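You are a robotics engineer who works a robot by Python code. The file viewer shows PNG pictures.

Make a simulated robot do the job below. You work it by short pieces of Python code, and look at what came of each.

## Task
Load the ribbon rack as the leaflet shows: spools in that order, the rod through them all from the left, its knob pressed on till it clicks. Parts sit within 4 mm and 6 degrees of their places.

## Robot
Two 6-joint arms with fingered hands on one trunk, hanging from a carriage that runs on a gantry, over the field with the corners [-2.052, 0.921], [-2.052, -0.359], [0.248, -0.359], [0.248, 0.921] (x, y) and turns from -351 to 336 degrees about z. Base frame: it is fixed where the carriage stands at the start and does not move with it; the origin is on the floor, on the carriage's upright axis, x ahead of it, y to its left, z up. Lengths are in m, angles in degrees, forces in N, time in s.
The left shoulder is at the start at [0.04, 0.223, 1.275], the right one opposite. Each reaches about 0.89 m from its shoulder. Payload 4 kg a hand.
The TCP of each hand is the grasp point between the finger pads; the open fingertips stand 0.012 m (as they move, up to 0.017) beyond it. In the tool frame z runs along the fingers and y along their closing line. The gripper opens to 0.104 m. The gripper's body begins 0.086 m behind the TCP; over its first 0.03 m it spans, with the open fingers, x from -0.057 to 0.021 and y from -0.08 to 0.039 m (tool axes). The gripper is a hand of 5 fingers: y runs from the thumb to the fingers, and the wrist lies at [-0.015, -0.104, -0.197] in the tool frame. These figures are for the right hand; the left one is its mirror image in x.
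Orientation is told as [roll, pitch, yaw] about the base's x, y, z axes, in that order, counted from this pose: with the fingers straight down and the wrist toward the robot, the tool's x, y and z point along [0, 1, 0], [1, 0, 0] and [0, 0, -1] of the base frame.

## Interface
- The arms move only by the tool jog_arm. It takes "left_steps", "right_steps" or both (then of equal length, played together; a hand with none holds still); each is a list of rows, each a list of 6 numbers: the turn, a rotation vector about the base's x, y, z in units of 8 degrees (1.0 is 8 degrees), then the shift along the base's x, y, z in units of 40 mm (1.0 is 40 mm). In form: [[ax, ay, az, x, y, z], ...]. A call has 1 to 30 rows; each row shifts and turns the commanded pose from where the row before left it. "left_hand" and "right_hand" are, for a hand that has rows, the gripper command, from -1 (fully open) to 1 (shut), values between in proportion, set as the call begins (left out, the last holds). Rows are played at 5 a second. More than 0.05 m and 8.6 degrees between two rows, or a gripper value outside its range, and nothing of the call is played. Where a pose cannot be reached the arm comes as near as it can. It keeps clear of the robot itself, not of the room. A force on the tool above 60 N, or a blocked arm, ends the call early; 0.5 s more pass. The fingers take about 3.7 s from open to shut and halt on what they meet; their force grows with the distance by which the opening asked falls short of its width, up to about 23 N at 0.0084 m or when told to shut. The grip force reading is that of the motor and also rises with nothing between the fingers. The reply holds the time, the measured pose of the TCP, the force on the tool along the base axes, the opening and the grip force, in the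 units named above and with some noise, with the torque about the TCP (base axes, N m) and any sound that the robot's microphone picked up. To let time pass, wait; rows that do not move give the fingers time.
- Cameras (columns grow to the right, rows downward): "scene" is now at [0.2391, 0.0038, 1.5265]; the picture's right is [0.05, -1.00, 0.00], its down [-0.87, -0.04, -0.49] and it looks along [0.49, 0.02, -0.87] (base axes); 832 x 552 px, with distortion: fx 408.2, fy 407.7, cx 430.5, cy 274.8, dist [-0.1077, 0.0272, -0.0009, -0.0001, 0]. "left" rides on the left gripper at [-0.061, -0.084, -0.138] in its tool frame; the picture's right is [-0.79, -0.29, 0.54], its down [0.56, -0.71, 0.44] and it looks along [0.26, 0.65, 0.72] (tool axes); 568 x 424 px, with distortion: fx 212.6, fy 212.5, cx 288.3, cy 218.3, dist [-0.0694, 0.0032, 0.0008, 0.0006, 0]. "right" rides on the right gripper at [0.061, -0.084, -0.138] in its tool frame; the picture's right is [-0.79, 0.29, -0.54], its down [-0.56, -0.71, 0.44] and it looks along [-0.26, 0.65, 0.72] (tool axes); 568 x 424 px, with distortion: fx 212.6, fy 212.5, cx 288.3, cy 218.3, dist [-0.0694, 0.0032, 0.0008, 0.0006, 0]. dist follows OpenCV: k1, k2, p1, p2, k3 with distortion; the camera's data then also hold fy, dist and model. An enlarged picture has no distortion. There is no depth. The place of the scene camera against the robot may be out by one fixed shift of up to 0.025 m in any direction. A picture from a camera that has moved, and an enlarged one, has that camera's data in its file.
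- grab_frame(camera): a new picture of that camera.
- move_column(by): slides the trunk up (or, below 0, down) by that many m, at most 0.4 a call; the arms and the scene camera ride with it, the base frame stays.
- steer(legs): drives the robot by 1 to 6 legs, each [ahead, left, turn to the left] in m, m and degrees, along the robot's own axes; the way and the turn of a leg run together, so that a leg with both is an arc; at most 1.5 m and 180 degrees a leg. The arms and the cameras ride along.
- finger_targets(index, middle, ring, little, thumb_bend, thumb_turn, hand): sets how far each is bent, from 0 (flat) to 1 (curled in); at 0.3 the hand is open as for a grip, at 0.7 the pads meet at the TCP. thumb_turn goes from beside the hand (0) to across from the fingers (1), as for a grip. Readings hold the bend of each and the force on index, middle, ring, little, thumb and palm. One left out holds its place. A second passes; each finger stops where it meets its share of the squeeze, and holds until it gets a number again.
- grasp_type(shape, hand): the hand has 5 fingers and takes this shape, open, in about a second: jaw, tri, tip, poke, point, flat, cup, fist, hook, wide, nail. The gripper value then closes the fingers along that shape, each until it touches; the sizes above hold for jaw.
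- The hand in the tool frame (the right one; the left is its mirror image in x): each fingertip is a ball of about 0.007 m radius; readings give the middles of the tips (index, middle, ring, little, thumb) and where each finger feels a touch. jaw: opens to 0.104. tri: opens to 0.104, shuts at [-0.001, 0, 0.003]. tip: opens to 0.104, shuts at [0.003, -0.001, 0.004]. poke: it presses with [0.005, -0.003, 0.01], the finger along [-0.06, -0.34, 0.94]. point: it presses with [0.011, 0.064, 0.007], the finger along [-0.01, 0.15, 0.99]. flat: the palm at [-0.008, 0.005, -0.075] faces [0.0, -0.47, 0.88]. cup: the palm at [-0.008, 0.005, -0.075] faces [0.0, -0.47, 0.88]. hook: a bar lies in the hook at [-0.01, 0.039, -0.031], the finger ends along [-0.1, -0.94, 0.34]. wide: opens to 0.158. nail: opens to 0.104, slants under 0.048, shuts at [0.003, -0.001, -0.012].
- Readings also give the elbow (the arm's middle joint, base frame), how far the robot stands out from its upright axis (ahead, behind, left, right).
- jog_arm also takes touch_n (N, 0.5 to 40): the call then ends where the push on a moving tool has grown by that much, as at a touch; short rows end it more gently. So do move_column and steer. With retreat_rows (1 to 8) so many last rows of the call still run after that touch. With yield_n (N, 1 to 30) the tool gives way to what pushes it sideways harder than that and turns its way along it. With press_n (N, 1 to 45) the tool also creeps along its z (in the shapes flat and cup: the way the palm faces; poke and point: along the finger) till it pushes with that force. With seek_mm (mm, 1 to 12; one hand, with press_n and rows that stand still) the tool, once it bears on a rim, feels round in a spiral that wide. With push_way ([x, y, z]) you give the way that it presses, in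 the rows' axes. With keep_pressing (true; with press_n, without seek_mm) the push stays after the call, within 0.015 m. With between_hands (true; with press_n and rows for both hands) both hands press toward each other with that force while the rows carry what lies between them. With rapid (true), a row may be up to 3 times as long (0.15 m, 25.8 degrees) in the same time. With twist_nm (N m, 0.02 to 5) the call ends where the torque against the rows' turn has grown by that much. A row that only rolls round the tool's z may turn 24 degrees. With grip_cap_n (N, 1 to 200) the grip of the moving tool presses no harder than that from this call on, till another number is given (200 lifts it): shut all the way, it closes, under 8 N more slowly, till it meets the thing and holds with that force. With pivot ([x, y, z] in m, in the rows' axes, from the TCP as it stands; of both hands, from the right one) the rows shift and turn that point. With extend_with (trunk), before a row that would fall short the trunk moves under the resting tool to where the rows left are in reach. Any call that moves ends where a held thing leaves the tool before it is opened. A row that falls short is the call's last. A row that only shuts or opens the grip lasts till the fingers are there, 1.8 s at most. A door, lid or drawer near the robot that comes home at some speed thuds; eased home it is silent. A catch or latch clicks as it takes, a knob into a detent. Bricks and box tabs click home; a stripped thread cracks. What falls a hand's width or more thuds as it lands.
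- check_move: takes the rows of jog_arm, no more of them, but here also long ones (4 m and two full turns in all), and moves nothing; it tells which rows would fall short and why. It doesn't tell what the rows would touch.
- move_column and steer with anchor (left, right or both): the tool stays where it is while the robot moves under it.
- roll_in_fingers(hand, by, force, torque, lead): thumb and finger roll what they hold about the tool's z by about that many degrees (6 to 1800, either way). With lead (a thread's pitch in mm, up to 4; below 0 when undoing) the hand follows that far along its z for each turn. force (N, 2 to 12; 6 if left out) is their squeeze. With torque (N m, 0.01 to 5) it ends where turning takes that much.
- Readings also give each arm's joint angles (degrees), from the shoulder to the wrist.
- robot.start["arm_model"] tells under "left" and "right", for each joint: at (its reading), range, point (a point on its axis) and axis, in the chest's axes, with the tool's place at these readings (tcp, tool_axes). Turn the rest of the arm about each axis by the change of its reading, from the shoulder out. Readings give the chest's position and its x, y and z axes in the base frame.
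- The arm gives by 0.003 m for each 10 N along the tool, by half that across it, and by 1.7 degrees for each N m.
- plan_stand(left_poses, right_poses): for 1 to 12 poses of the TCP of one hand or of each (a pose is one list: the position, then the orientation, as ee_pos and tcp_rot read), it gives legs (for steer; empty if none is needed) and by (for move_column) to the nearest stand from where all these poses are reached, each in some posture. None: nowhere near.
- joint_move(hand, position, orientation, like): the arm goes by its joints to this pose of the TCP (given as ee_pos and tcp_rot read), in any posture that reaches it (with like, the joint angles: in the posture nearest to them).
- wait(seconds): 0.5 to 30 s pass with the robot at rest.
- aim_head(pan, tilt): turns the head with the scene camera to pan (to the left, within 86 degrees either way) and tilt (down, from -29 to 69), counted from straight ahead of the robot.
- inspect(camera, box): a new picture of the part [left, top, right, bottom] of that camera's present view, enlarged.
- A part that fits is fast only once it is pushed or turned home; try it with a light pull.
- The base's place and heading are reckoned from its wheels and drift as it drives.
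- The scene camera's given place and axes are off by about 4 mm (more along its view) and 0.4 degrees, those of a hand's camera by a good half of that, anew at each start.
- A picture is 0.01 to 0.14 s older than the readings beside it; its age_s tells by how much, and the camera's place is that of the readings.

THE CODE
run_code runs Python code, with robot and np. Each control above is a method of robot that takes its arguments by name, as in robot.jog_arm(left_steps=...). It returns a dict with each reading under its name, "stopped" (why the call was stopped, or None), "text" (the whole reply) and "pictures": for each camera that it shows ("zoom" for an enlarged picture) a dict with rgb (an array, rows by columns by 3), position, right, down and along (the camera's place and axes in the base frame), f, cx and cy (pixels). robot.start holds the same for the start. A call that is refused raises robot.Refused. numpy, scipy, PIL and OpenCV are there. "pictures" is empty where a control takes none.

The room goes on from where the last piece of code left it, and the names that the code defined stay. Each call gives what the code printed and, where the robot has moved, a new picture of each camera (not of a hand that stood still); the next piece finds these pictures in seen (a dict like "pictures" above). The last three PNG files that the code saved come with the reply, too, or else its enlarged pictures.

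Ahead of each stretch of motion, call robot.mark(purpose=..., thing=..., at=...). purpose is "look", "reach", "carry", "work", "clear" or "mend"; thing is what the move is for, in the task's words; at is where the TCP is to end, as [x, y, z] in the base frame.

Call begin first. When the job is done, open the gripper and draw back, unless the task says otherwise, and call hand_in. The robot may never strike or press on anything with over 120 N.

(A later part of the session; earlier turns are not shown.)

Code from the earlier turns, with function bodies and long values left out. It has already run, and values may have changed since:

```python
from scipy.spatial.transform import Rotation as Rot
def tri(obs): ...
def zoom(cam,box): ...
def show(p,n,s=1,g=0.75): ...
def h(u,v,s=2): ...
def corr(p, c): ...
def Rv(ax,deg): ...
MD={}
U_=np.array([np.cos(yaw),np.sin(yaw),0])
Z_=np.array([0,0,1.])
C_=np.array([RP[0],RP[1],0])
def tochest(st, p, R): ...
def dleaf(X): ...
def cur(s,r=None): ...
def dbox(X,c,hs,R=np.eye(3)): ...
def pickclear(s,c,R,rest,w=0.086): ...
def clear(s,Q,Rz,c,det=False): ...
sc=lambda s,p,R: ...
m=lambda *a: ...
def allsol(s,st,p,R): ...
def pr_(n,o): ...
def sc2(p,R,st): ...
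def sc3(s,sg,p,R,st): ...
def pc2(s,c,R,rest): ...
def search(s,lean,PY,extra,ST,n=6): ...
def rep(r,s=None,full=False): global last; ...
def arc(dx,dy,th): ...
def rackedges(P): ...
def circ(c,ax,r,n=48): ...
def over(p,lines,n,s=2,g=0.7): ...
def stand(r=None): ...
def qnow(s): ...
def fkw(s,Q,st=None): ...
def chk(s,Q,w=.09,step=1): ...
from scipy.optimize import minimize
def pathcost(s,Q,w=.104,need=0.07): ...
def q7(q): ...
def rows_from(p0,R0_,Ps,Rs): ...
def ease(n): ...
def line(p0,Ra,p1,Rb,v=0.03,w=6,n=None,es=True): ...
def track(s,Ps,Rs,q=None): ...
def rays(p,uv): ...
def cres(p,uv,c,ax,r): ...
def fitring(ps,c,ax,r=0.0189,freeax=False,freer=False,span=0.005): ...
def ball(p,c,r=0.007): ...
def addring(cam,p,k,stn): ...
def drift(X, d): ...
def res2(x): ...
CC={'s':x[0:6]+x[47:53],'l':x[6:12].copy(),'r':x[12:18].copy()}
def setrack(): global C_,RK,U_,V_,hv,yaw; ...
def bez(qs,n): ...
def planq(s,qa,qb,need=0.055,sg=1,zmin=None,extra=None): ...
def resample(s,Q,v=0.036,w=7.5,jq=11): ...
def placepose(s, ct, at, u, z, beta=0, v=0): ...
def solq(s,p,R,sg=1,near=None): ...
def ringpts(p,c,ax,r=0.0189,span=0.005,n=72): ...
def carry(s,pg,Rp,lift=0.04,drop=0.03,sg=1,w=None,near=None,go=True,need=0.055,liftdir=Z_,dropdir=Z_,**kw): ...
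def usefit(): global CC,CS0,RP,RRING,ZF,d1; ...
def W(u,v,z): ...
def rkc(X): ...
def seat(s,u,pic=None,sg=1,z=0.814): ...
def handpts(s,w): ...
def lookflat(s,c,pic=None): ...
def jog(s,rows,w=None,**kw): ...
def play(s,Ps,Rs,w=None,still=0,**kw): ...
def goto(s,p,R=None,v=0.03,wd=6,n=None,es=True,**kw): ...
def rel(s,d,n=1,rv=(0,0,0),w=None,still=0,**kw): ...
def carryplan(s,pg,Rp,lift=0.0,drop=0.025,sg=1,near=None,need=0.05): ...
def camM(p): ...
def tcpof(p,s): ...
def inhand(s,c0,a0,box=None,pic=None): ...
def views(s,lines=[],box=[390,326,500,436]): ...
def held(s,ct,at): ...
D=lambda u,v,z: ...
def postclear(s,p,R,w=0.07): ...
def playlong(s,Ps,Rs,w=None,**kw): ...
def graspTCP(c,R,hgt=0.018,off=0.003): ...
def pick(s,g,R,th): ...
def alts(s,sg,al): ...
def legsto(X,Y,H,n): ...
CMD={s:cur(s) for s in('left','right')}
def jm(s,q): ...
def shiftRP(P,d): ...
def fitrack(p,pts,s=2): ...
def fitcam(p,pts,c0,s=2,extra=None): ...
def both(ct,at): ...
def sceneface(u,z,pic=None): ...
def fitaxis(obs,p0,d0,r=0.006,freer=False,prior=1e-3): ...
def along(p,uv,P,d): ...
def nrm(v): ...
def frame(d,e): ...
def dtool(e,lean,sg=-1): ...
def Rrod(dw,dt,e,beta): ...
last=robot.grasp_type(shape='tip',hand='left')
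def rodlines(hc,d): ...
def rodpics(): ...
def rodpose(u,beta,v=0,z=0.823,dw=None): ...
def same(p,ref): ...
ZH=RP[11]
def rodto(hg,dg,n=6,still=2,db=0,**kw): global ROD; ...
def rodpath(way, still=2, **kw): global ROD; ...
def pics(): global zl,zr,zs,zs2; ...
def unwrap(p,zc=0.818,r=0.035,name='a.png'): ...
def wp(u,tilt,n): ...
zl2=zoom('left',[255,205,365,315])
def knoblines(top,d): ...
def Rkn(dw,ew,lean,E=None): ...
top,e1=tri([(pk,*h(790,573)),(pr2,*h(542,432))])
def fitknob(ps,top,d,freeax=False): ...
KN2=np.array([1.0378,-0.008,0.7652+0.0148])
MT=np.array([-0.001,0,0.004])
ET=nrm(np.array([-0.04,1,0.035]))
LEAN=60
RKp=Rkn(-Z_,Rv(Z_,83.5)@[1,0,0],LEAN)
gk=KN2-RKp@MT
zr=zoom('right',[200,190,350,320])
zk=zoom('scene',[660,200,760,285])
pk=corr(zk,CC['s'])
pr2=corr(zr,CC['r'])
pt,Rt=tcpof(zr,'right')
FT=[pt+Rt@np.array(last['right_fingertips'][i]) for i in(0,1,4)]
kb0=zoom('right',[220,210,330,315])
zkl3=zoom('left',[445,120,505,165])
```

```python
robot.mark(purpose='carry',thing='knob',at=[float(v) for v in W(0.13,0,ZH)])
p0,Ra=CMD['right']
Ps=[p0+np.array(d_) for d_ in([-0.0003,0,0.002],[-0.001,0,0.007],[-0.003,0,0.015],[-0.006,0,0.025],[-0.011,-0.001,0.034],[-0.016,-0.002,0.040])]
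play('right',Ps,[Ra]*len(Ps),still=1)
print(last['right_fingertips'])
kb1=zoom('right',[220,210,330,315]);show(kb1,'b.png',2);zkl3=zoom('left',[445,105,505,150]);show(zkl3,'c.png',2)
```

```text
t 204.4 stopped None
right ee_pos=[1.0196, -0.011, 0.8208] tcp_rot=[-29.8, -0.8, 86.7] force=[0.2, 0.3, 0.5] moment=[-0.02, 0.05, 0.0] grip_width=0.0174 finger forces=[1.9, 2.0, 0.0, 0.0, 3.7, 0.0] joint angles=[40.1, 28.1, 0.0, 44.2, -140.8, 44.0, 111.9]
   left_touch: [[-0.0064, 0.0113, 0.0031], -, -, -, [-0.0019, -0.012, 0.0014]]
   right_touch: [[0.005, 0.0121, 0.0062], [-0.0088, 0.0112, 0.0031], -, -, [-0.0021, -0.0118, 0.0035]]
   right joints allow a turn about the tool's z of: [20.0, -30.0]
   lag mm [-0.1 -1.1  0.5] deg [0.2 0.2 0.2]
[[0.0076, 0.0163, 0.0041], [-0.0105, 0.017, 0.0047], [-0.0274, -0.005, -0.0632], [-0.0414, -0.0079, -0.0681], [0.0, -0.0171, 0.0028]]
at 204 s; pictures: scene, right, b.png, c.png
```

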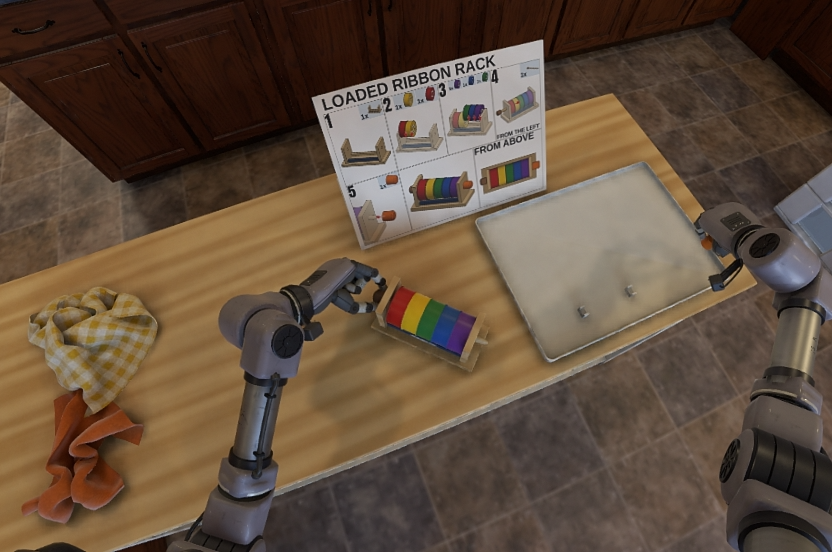

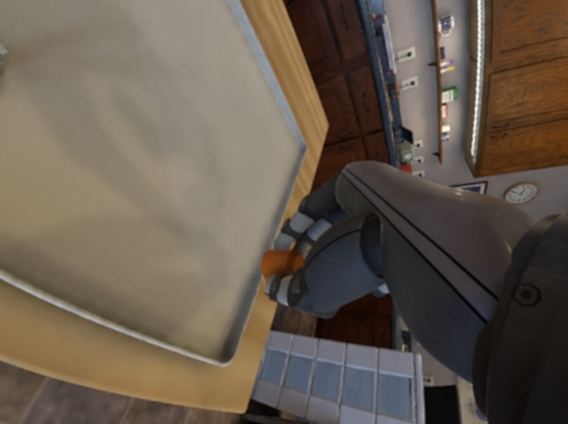

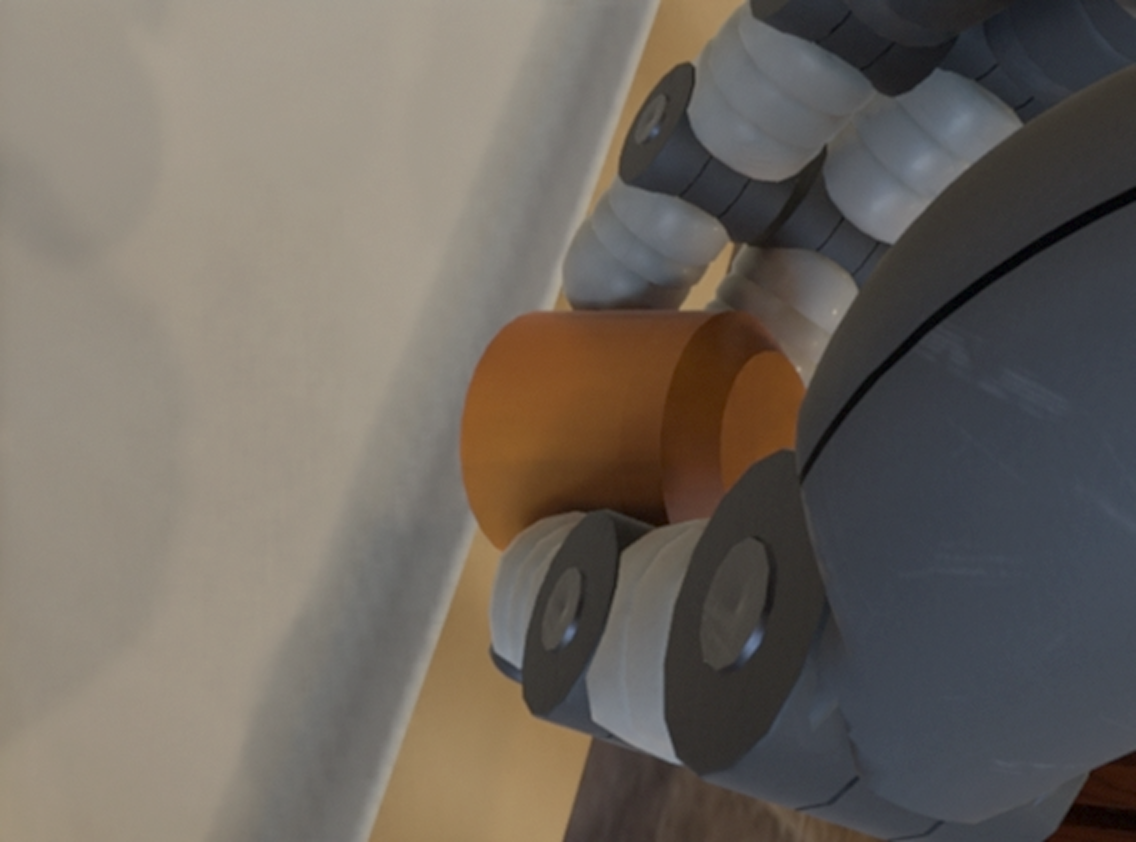

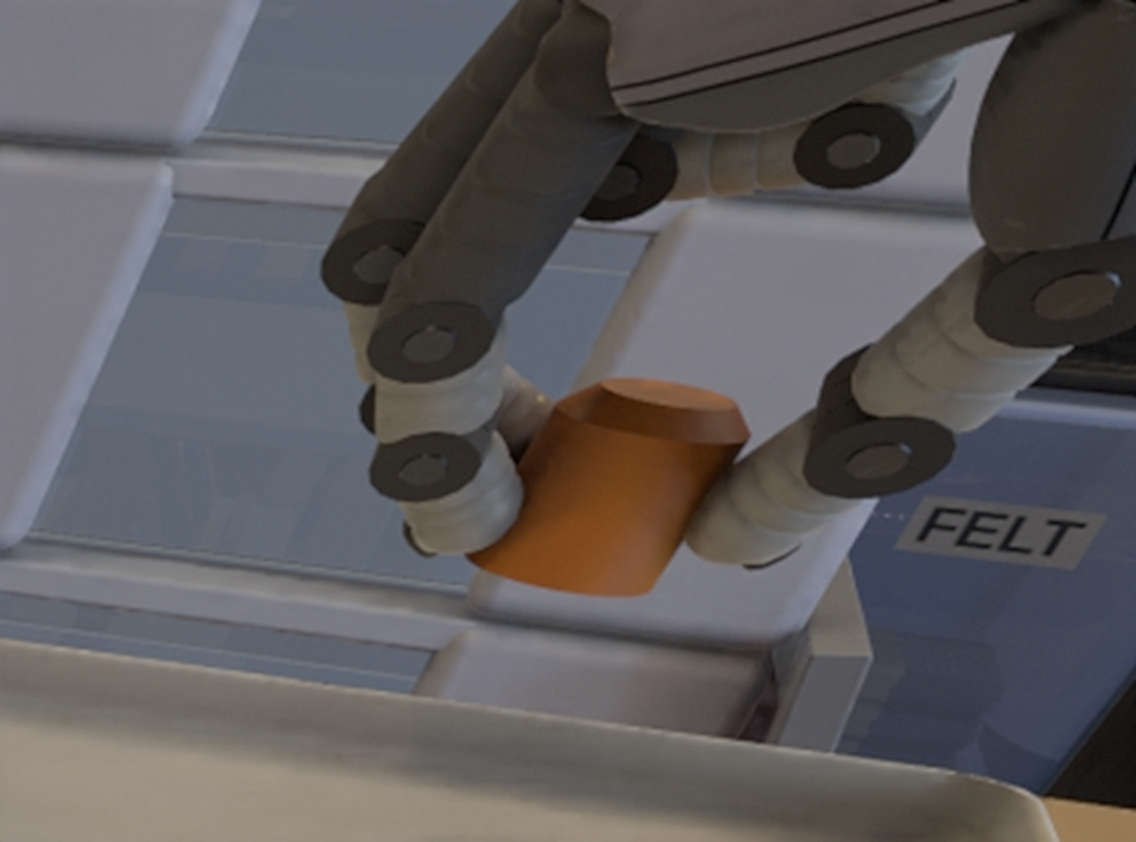

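```python
pr2=corr(kb1,CC['r']);pt,Rt=tcpof(kb1,'right')
oK=[(pr2,'top',uv) for uv in[(720,440),(768,350),(733,382),(724,485),(800,377)]]+[(pr2,'ch',uv) for uv in[(660,445),(722,311),(678,360),(668,515)]]+[(pr2,'bot',uv) for uv in[(461,435),(476,365),(478,520),(500,329)]]+[(pr2,'side',uv) for uv in[(550,311),(700,310)]]
for KR in(0.0125,0.0128):
    kt,kd,res_=fitknob(oK,pt+Rt@MT+[0,0,0.016],-Z_,True);print(KR,kt,kd,res_,'tool',Rt.T@(kt+0.016*kd-pt),Rt.T@kd)
KT=Rt.T@(kt-pt);KD=Rt.T@kd
def knobpose(uo,beta,v=0,z=None):
    R=frame(-U_,D(0,np.cos(np.radians(beta)),np.sin(np.radians(beta))))@frame(KD,ET).T;return W(uo,v,(ZH-0.0005) if z is None else z)-R@(KT+0.028*KD),R
for b in(-10,-20,-30,-40):
    for uo in(0.085,0.135):pr_((b,uo),[a for a in allsol('right',stand(),*knobpose(uo,b)) if a[0][4]>0])
over(pr2,knoblines(kt,kd),'b.png')
```

```text
0.0125 [ 1.02   -0.0112  0.8352] [ 0.042   0.0651 -0.997 ] [ 0.2  0.7  0.1  0.4  0.1  0.3  0.1  0.8  0.6  0.5  0.1  0.3  0.2  0.  -0. ] tool [-0.0006  0.0008  0.001 ] [0.4621 0.0534 0.8852]
0.0128 [ 1.0216 -0.0104  0.8343] [ 0.0314  0.0591 -0.9978] [ 0.2  0.3  0.1  0.   0.1  0.1  0.1  0.5  0.4  0.3  0.3  0.3  0.4 -0.2 -0.2] tool [-0.0013  0.0016  0.0025] [0.4712 0.0467 0.8808]
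   (-10, 0.085) [-15, 6, 107, -122, 48, -164] m8 c83
   (-10, 0.135) [-17, 16, 106, -112, 44, -164] m8 c94
   (-20, 0.085) [-12, 8, 107, -126, 56, -150] m19 c88
   (-20, 0.135) [-14, 18, 107, -116, 52, -150] m22 c96
   (-30, 0.085) [-9, 9, 106, -128, 65, -140] m20 c92
   (-30, 0.135) [-11, 19, 106, -118, 61, -140] m30 c97
   (-40, 0.085) [-5, 9, 104, -127, 73, -132] m20 c92
   (-40, 0.135) [-7, 19, 103, -118, 69, -132] m30 c96
at 204 s; pictures: b.png
```

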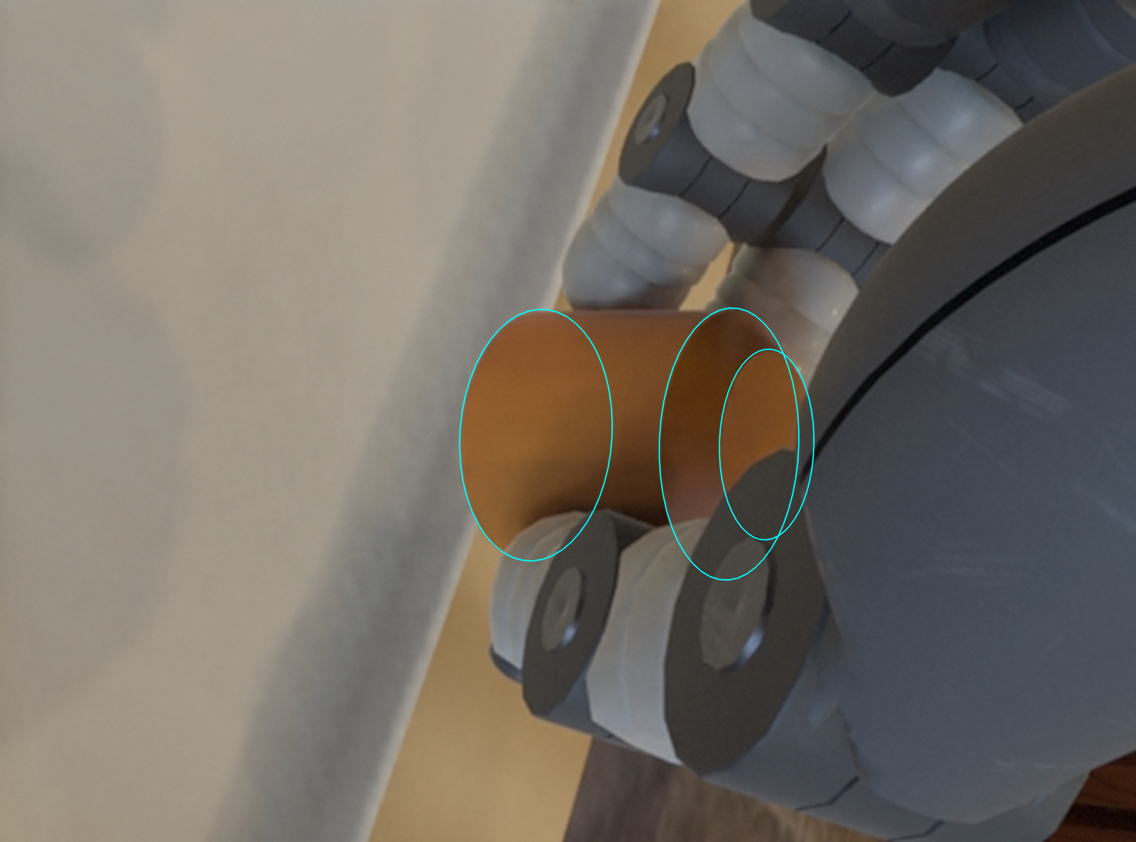

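```python
BK=-25
pK,RKk=knobpose(0.122,BK);qg=solq('right',pK,RKk,1)
def planq2(s,qa,qb,need=0.045,sg=1):
    HP,Hr=handpts(s,.03)
    n=25;st=np.tile(stand(),(n,1));_,_,Rz,c=tochest(st,np.zeros(3),np.eye(3));t=np.linspace(0,1,n)
    def terms(Q):
        pp_,RR=fkw(s,Q);X=np.einsum('nij,kj->nki',RR,HP)+pp_[:,None]
        d=np.minimum(np.minimum(dleaf(X),X[...,2]-0.787),dbox(X,C_+[0,0,.81],np.array([.107,.036,.043]),RK))-Hr
        return pp_,RR,np.minimum(d.min(1),clear(s,Q,Rz,c))
    d0=terms(np.linspace(qa,qb,n))[2];req=np.minimum(need,np.minimum(d0[0]+0.25*t,d0[-1]+0.25*(1-t)))
    def f(z):
        Q=bez([qa,z[:6],z[6:],qb],n);pp_,RR,d=terms(Q)
        mar=np.minimum(Q-MD[s]['rg'][:,0],MD[s]['rg'][:,1]-Q)[2:-2];rot=np.linalg.norm(Rot.from_matrix(RR[1:]@RR[:-1].transpose(0,2,1)).as_rotvec(),axis=1).sum()
        return np.linalg.norm(np.diff(pp_,axis=0),axis=1).sum()+0.1*rot+0.06*np.linalg.norm(np.diff(Q,axis=0),axis=1).sum()+3*(np.diff(Q,2,axis=0)**2).sum()+300*(np.maximum(0,req-d)**2).sum()+30*(np.maximum(0,0.12-mar)**2).sum()+10*(np.maximum(0,0.45-sg*Q[2:-2,4])**2).sum()+100*(np.maximum(0,-0.06-pp_[:,1])**2).sum()
    m_=minimize(f,np.r_[qa+(qb-qa)/3,qa+2*(qb-qa)/3],method='BFGS',options=dict(maxiter=100));z=m_.x
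    print(m_.fun);return bez([qa,z[:6],z[6:],qb],200)
Q=planq2('right',qnow('right'),qg);Ps,Rs,Q2=resample('right',Q,v=0.036,w=8.2,jq=13);print(len(Ps));chk('right',Q2,0.03,2)
print('net turn',np.degrees(np.linalg.norm(Rot.from_matrix(RKk@CMD['right'][1].T).as_rotvec())),'path turn',sum(np.linalg.norm(r_[:3])*8 for r_ in rows_from(*CMD['right'],Ps,Rs)))
Pl,Rl=line(*CMD['right'],pK,RKk,n=30,es=False);Ql,e=track('right',[p+[0,0,0.03*np.sin(np.pi*(i+1)/30)] for i,p in enumerate(Pl)],Rl);print(e);print(np.degrees(Ql[::2]).round())
```

```text
goal [-12, 16, 107, -120, 58, -145] m27 c93
1.2842447012961247
34
0 [ 1.015 -0.011  0.825] [  39   28   47 -140   45  108] tab,rack,leaf,body [142 350 338 207] hand leaf 279 low 0.808
2 [ 1.004 -0.01   0.837] [  36   29   53 -137   47   98] tab,rack,leaf,body [151 353 338 207] hand leaf 271 low 0.818
4 [ 0.989 -0.009  0.849] [  32   30   60 -135   50   85] tab,rack,leaf,body [158 359 338 207] hand leaf 264 low 0.828
6 [ 0.971 -0.008  0.862] [  28   30   66 -132   51   72] tab,rack,leaf,body [165 354 338 207] hand leaf 256 low 0.839
8 [ 0.949 -0.005  0.874] [  25   31   73 -130   53   58] tab,rack,leaf,body [169 341 340 207] hand leaf 251 low 0.847
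10 [ 0.925 -0.003  0.885] [  21   31   79 -128   53   44] tab,rack,leaf,body [171 329 342 208] hand leaf 251 low 0.85
12 [0.897 0.    0.894] [  17   32   84 -126   54   30] tab,rack,leaf,body [172 317 346 208] hand leaf 251 low 0.853
14 [0.866 0.002 0.902] [  14   32   89 -125   54   15] tab,rack,leaf,body [171 306 351 209] hand leaf 251 low 0.853
16 [0.833 0.003 0.909] [  10   32   93 -124   54    0] tab,rack,leaf,body [170 296 357 209] hand leaf 254 low 0.852
18 [0.797 0.002 0.913] [   7   32   97 -123   53  -15] tab,rack,leaf,body [167 282 363 209] hand leaf 258 low 0.852
20 [ 0.761 -0.001  0.914] [   4   32  101 -122   53  -31] tab,rack,leaf,body [163 266 368 208] hand leaf 261 low 0.849
22 [ 0.724 -0.006  0.912] [   1   31  104 -121   53  -47] tab,rack,leaf,body [158 251 373 206] hand leaf 264 low 0.847
24 [ 0.687 -0.013  0.906] [  -2   30  106 -121   52  -64] tab,rack,leaf,body [152 237 376 203] hand leaf 266 low 0.844
26 [ 0.652 -0.022  0.896] [  -5   28  108 -121   52  -82] tab,rack,leaf,body [144 224 379 198] hand leaf 269 low 0.84
28 [ 0.618 -0.031  0.88 ] [  -8   25  109 -120   53 -100] tab,rack,leaf,body [133 210 379 191] hand leaf 270 low 0.834
30 [ 0.584 -0.041  0.859] [ -10   22  109 -120   54 -120] tab,rack,leaf,body [118 194 376 182] hand leaf 270 low 0.824
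32 [ 0.552 -0.048  0.836] [ -12   18  107 -120   56 -138] tab,rack,leaf,body [101 174 369 170] hand leaf 266 low 0.804
33 [ 0.539 -0.05   0.826] [ -12   16  107 -120   58 -145] tab,rack,leaf,body [ 93 166 365 165] hand leaf 264 low 0.796
net turn 107.6477321072675 path turn 259.520913444539
0.20492838320322884
[[  38.   28.   49. -142.   48.  118.]
 [  35.   29.   57. -143.   54.  129.]
 [  32.   29.   64. -142.   60.  138.]
 [  30.   30.   70. -141.   65.  147.]
 [  27.   30.   75. -138.   68.  156.]
 [  25.   30.   79. -136.   71.  164.]
 [  22.   30.   84. -134.   72.  171.]
 [  19.   30.   88. -131.   73.  172.]
 [  16.   30.   91. -128.   73.  172.]
 [  12.   29.   94. -126.   72.  172.]
 [   8.   28.   97. -124.   70.  172.]
 [   5.   27.   99. -122.   68.  172.]
 [   0.   25.  101. -120.   65.  172.]
 [  -4.   22.  102. -119.   61.  172.]
 [  -9.   18.  103. -117.   58.  172.]]
at 204 s; pictures: none, as the robot has not moved
```

```python
r=play('right',Ps[:6],Rs[:6],grip_cap_n=8)
if r['stopped'] is None and r['right_finger forces'][4]>3:
    play('right',Ps[6:],Rs[6:],still=2)
kb1=zoom('right',[220,210,330,315]);show(kb1,'b.png',2)
zr=zoom('right',[110,170,340,342]);show(zr,'c.png',2)
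zs2=zoom('scene',[360,265,540,385]);show(zs2,'a.png',2)
```

```text
t 206.1 stopped None
right ee_pos=[0.9813, -0.009, 0.8557] tcp_rot=[-48.5, 12.4, 116.0] force=[-0.3, -0.7, 0.3] moment=[-0.04, -0.03, -0.01] grip_width=0.0171 finger forces=[2.7, 3.0, 0.0, 0.0, 5.2, 0.0] joint angles=[30.2, 30.1, 0.0, 62.9, -132.7, 50.5, 78.3]
   left_touch: [[-0.0061, 0.0112, 0.0031], -, -, -, [-0.0014, -0.012, 0.0018]]
   right_touch: [[0.0049, 0.0123, 0.0063], [-0.0092, 0.0114, 0.0031], -, -, [-0.0013, -0.0117, 0.0039]]
   right joints allow a turn about the tool's z of: [50.0, -60.0]
   lag mm [ 0.8 -0.5 -0. ] deg [0.1 0.1 0.1]
t 212.2 stopped None
right ee_pos=[0.5377, -0.0507, 0.8251] tcp_rot=[63.2, 22.0, 47.2] force=[0.7, -0.4, -0.7] moment=[-0.03, -0.03, 0.05] grip_width=0.0169 finger forces=[2.7, 3.0, 0.0, 0.0, 5.2, 0.0] joint angles=[-12.0, 15.5, 0.0, 106.3, -119.8, 57.6, -145.3]
   left_mean force: [-0.37, 0.22, -0.42]
   left_touch: [[-0.0061, 0.011, 0.0028], -, -, -, [-0.0018, -0.0117, 0.0022]]
   right_mean force: [-0.3, 0.07, -0.16]
   right_touch: [[0.0043, 0.0118, 0.0058], [-0.0086, 0.0121, 0.0033], -, -, [-0.0018, -0.0124, 0.0049]]
   right joints allow a turn about the tool's z of: [80.0, -10.0]
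   lag mm [-1.4 -0.9 -1.1] deg [ 0.2  0.2 -0. ]
at 212 s; pictures: scene, right, b.png, c.png, a.png
```

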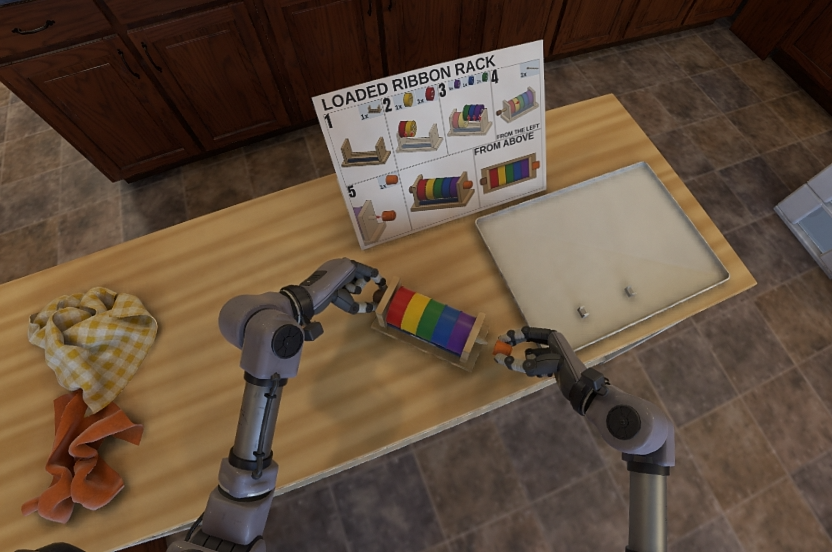

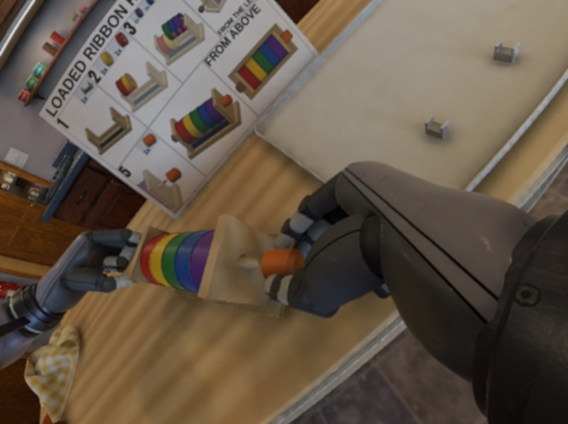

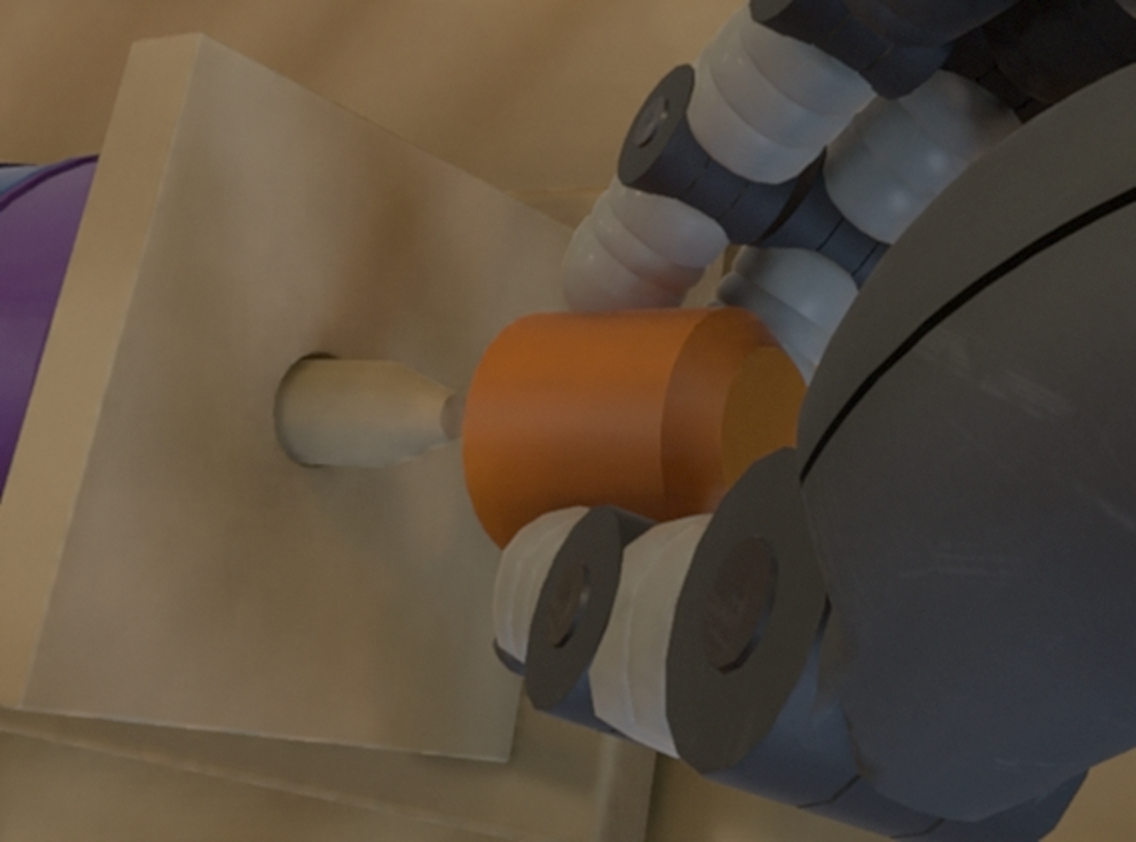

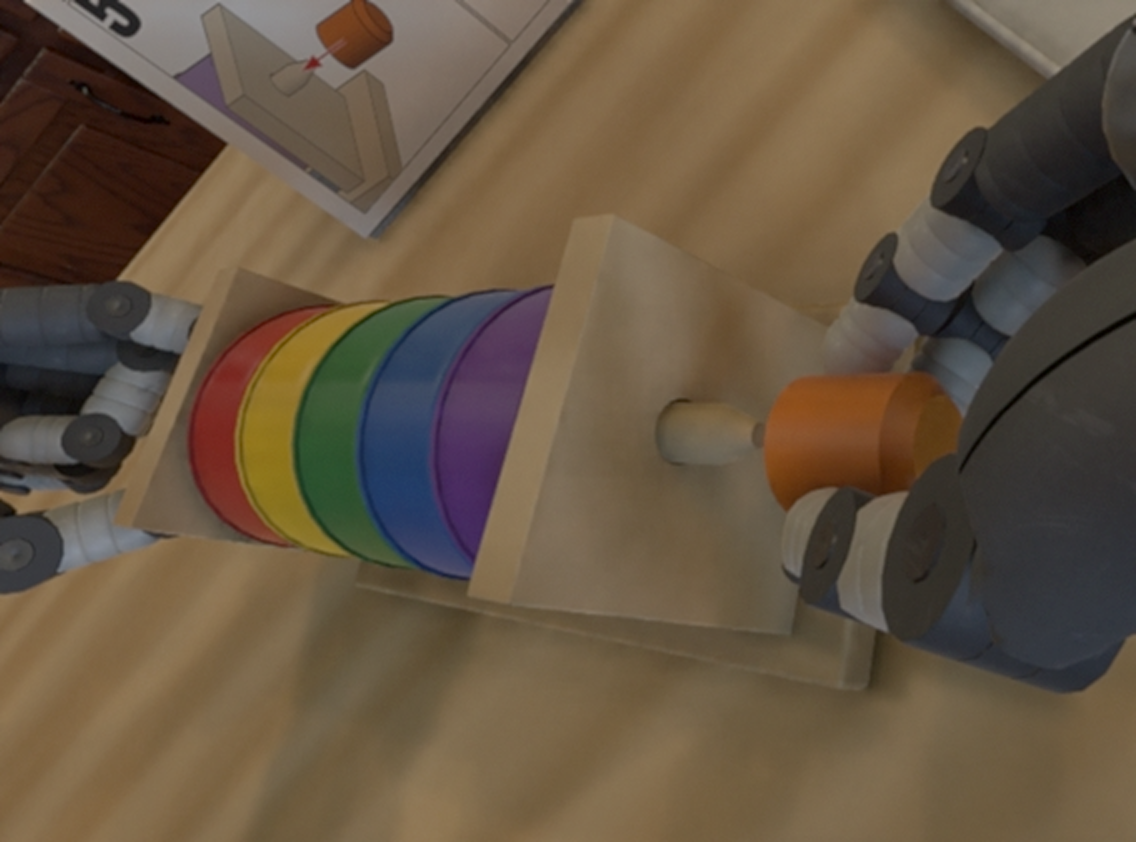

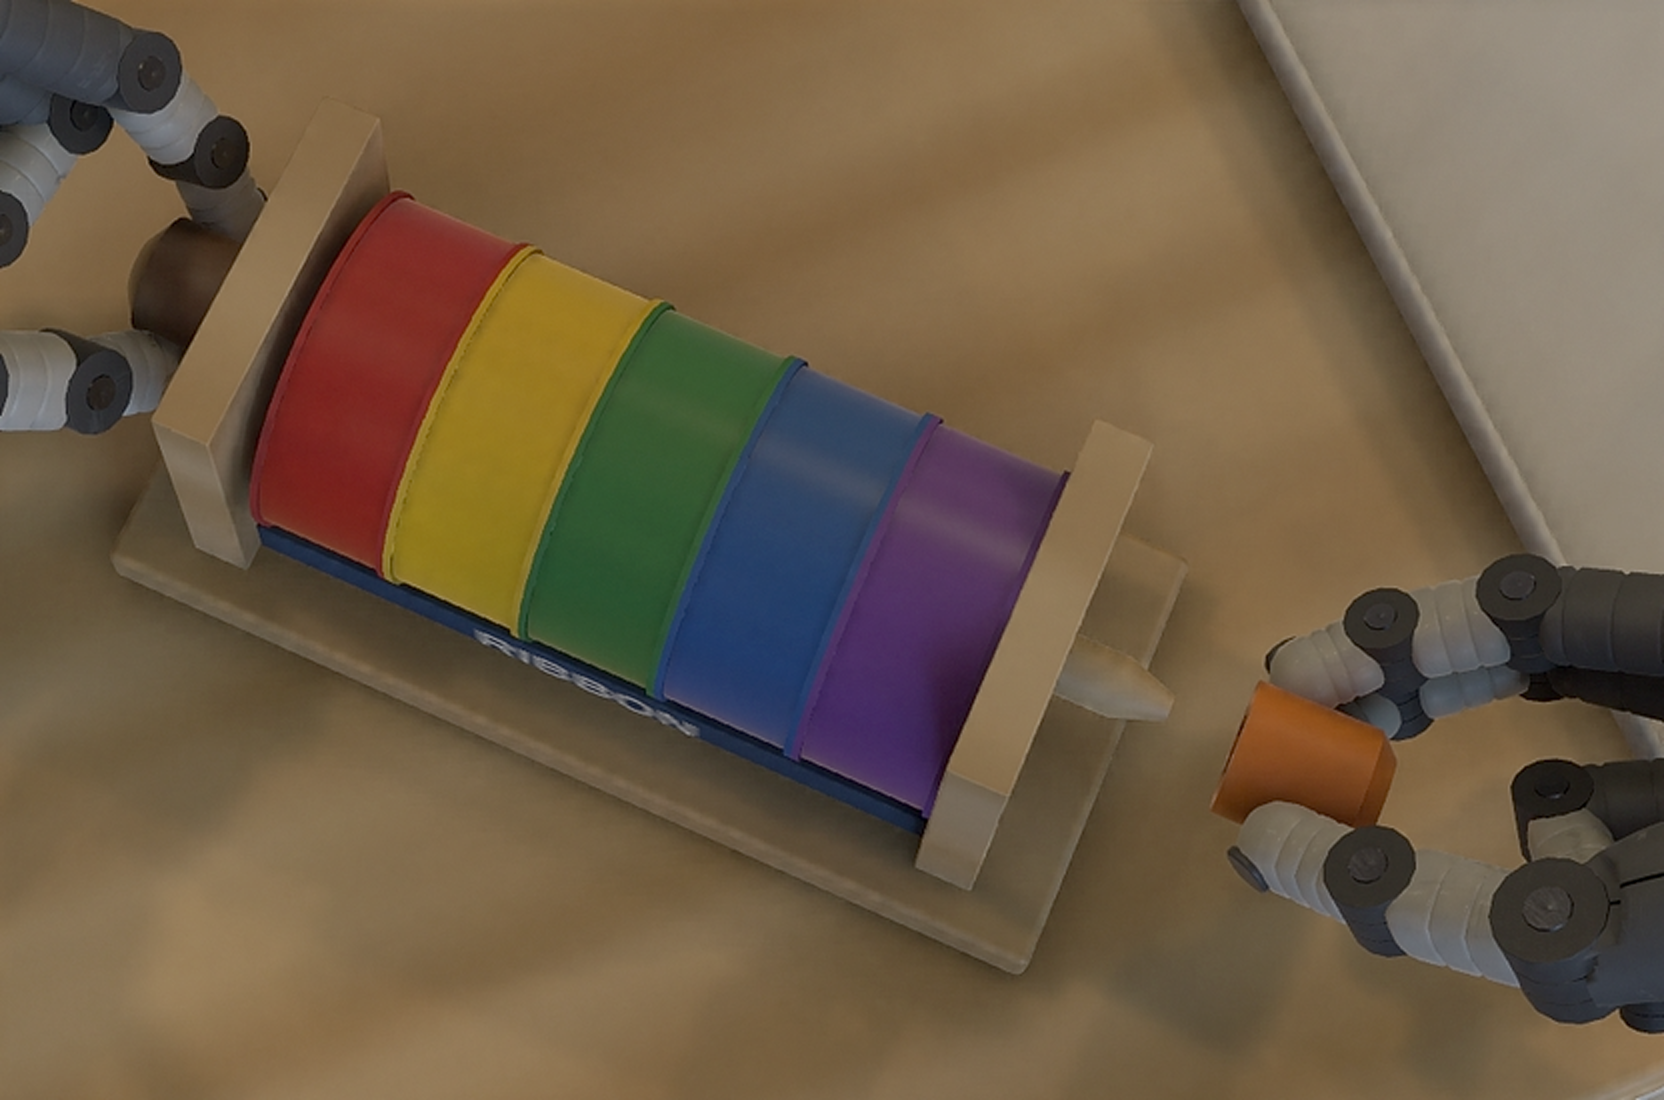

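```python
SP=[('-L-t,W,H',(325,95)),('-L,W,H',(379,117)),('-L-t,-W,H',(154,419)),('-L,-W,H',(208,445)),('-L-t,-W,zb',(196,546)),('-L,-W,zb',(247,569)),('L,W,H',(1096,419)),('L+t,W,H',(1153,443)),('L,-W,H',(947,771)),('L+t,-W,H',(1007,797)),('L,-W,zb',(915,866)),('L+t,-W,zb',(971,890)),('-BL,-BW,zb',(111,556)),('BL,-BW,zb',(1023,965)),('BL,BW,zb',(1189,563))]
CC['s']=fitcam(zs2,SP,CC['s'])
cr=fitcam(zr,[('L,W,H',(574,218)),('L+t,W,H',(611,214)),('L,-W,H',(467,596)),('L+t,-W,H',(510,603)),('L+t,-W,zb',(791,634)),('-L,W,H',(238,267)),('-L-t,W,H',(221,269)),('-L,-W,H',(131,528)),('-L-t,-W,H',(114,525)),('BL,-BW,zb',(847,686))],CC['r'])
pr2=corr(kb1,cr);ps2=corr(zs2,CC['s'])
tip,e=tri([(pr2,*h(457,416)),(ps2,*h(1169,709))]);print('tip',rkc(tip),e)
oK=[(pr2,'top',uv) for uv in[(722,430),(766,346),(735,375),(726,480),(800,372)]]+[(pr2,'ch',uv) for uv in[(660,440),(722,308),(677,358),(668,512)]]+[(pr2,'bot',uv) for uv in[(463,438),(477,368),(480,520),(500,332)]]+[(pr2,'side',uv) for uv in[(550,312),(700,308)]]
oS=[(ps2,'bot',uv) for uv in[(1262,683),(1213,808),(1230,745),(1243,748)]]+[(ps2,'ch',uv) for uv in[(1380,729),(1366,785)]]+[(ps2,'top',uv) for uv in[(1396,762),(1383,808)]]+[(ps2,'side',uv) for uv in[(1300,697),(1365,723)]]
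KR=0.0128;pt,Rt=tcpof(kb1,'right')
for nm,o in(('R',oK),('RS',oK+oS)):
    kt,kd,res_=fitknob(o,pt+Rt@KT,Rt@KD,True);print(nm,'mouth',rkc(kt+0.028*kd),'top',rkc(kt),RK.T@kd,res_)
print('model',rkc(pt+Rt@(KT+0.028*KD)),[rkc(pt+Rt@np.array(last['right_fingertips'][i])) for i in(0,1,4)])
```

```text
cam [ 0.0067  0.007  -0.0245  0.0025  0.0044 -0.0095] res [ 0.1  0.   0.7  0.6 -1.2  0.3  0.4 -0.1  0.1 -0.2  0.5 -0.1 -0.6 -0.1  0.7  0.5 -0.3 -0.6  0.5 -0.1 -0.3 -0.1 -0.6  0.2 -0.9  0.1  0.3  0.5  0.1
 -2.9]
cam [-0.0021 -0.0013  0.0023 -0.0008 -0.005   0.0001] res [ 0.   0.3  1.2 -0.6  0.3 -0.6 -0.5  0.1  0.7 -0.3  0.3  0.3 -0.5  0.7  0.2 -0.1 -0.3 -0.4 -4.1  1.4]
tip [ 0.1056 -0.0002  0.8231] [4.2318457551859496e-05, 4.231845755193451e-05]
R mouth [ 0.1193 -0.0021  0.8245] top [ 0.1473 -0.0018  0.8249] [-0.9998 -0.0111 -0.0156] [ 0.5  0.7  0.   0.6  0.4  0.2  0.1  0.4  1.   0.3  0.1  0.2  0.3 -0.2 -0.2]
RS mouth [ 0.1191 -0.0021  0.8245] top [ 0.1471 -0.0017  0.8247] [-0.9999 -0.0156 -0.0075] [ 0.2  0.4  0.2  0.2  0.1  0.5  0.3  0.4  1.5  0.5  0.3  0.3  0.2 -0.2 -0.5  1.   0.5  0.8  2.6  1.9  1.3  0.2  0.3  0.4  0.7]
model [ 0.1223 -0.001   0.822 ] [array([0.128 , 0.015 , 0.8232]), array([0.1363, 0.0102, 0.8085]), array([ 0.1339, -0.0177,  0.8294])]
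at 212 s; pictures: none, as the robot has not moved
```

```python
KM=[kt+0.028*kd,kd.copy()]
def knobpath(way,still=2,**kw):
    global KM
    a,d=KM;p,R=CMD['right'];at,dtt=R.T@(a-p),R.T@d;Ps=[];Rs=[]
    for hg,dg,n in way:
        dg=nrm(dg)
        for t in np.arange(1,n+1)/n:
            Rn=Rot.from_rotvec(np.cross(d,dg)*t).as_matrix()@R;Rs.append(Rn);Ps.append(a+(hg-a)*t-Rn@at)
        a,d,R=hg,dg,Rn
    r=play('right',Ps,Rs,still=still,**kw);p,R=CMD['right'];KM=[p+R@at,R@dtt];forces();print('   knob mouth',rkc(KM[0]));return r
def forces():
    for s in('left','right'):print('  ',s,'F',(RK.T@np.array(last.get(s+'_mean force',last[s+'_force']))).round(1),'tcp',rkc(cur(s)[0]),last[s+'_finger forces'])
def kpics():
    global kb1,zs2,zl2
    kb1=zoom('right',[220,210,330,315]);show(kb1,'b.png',2)
    zs2=zoom('scene',[345,260,535,385]);show(zs2,'a.png',2)
    zl2=zoom('left',[255,205,365,315]);show(zl2,'c.png',2)
robot.mark(purpose='work',thing='knob onto the rod',at=[float(v) for v in W(0.101,0,ZH)])
knobpath([(W(0.110,-0.0002,0.8231),-U_,4),(W(0.092,-0.0002,0.8231),-U_,8)],touch_n=4)
kpics()
```

```text
t 215.2 stopped None
right ee_pos=[0.5204, -0.0299, 0.8258] tcp_rot=[63.2, 22.1, 46.5] force=[0.6, -0.4, 0.2] moment=[0.01, 0.01, 0.0] grip_width=0.0165 finger forces=[2.3, 3.4, 0.1, 0.0, 5.5, 0.0] joint angles=[-11.0, 9.8, 0.0, 106.5, -125.6, 59.1, -144.4]
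   left_mean force: [-0.86, 1.23, -0.59]
   left_touch: [[-0.0063, 0.0108, 0.0035], -, -, -, [-0.0021, -0.0118, 0.0015]]
   right_mean force: [0.56, -0.58, -0.15]
   right_touch: [[0.0049, 0.0124, 0.0059], [-0.0094, 0.0115, 0.003], -, -, [-0.0021, -0.0118, 0.0035]]
   right joints allow a turn about the tool's z of: [80.0, -10.0]
   lag mm [-1.  -0.6  1.1] deg [-0.2 -0.1  0.2]
   left F [-1.5  0.2 -0.6] tcp [-0.1019 -0.0011  0.8215] [15.2, 0.1, 0.0, 0.0, 15.0, 0.1]
   right F [ 0.8 -0.  -0.2] tcp [ 0.1083 -0.      0.8258] [2.3, 3.4, 0.1, 0.0, 5.5, 0.0]
   knob mouth [ 0.092  -0.0002  0.8231]
at 215 s; pictures: scene, right, b.png, a.png, c.png
```

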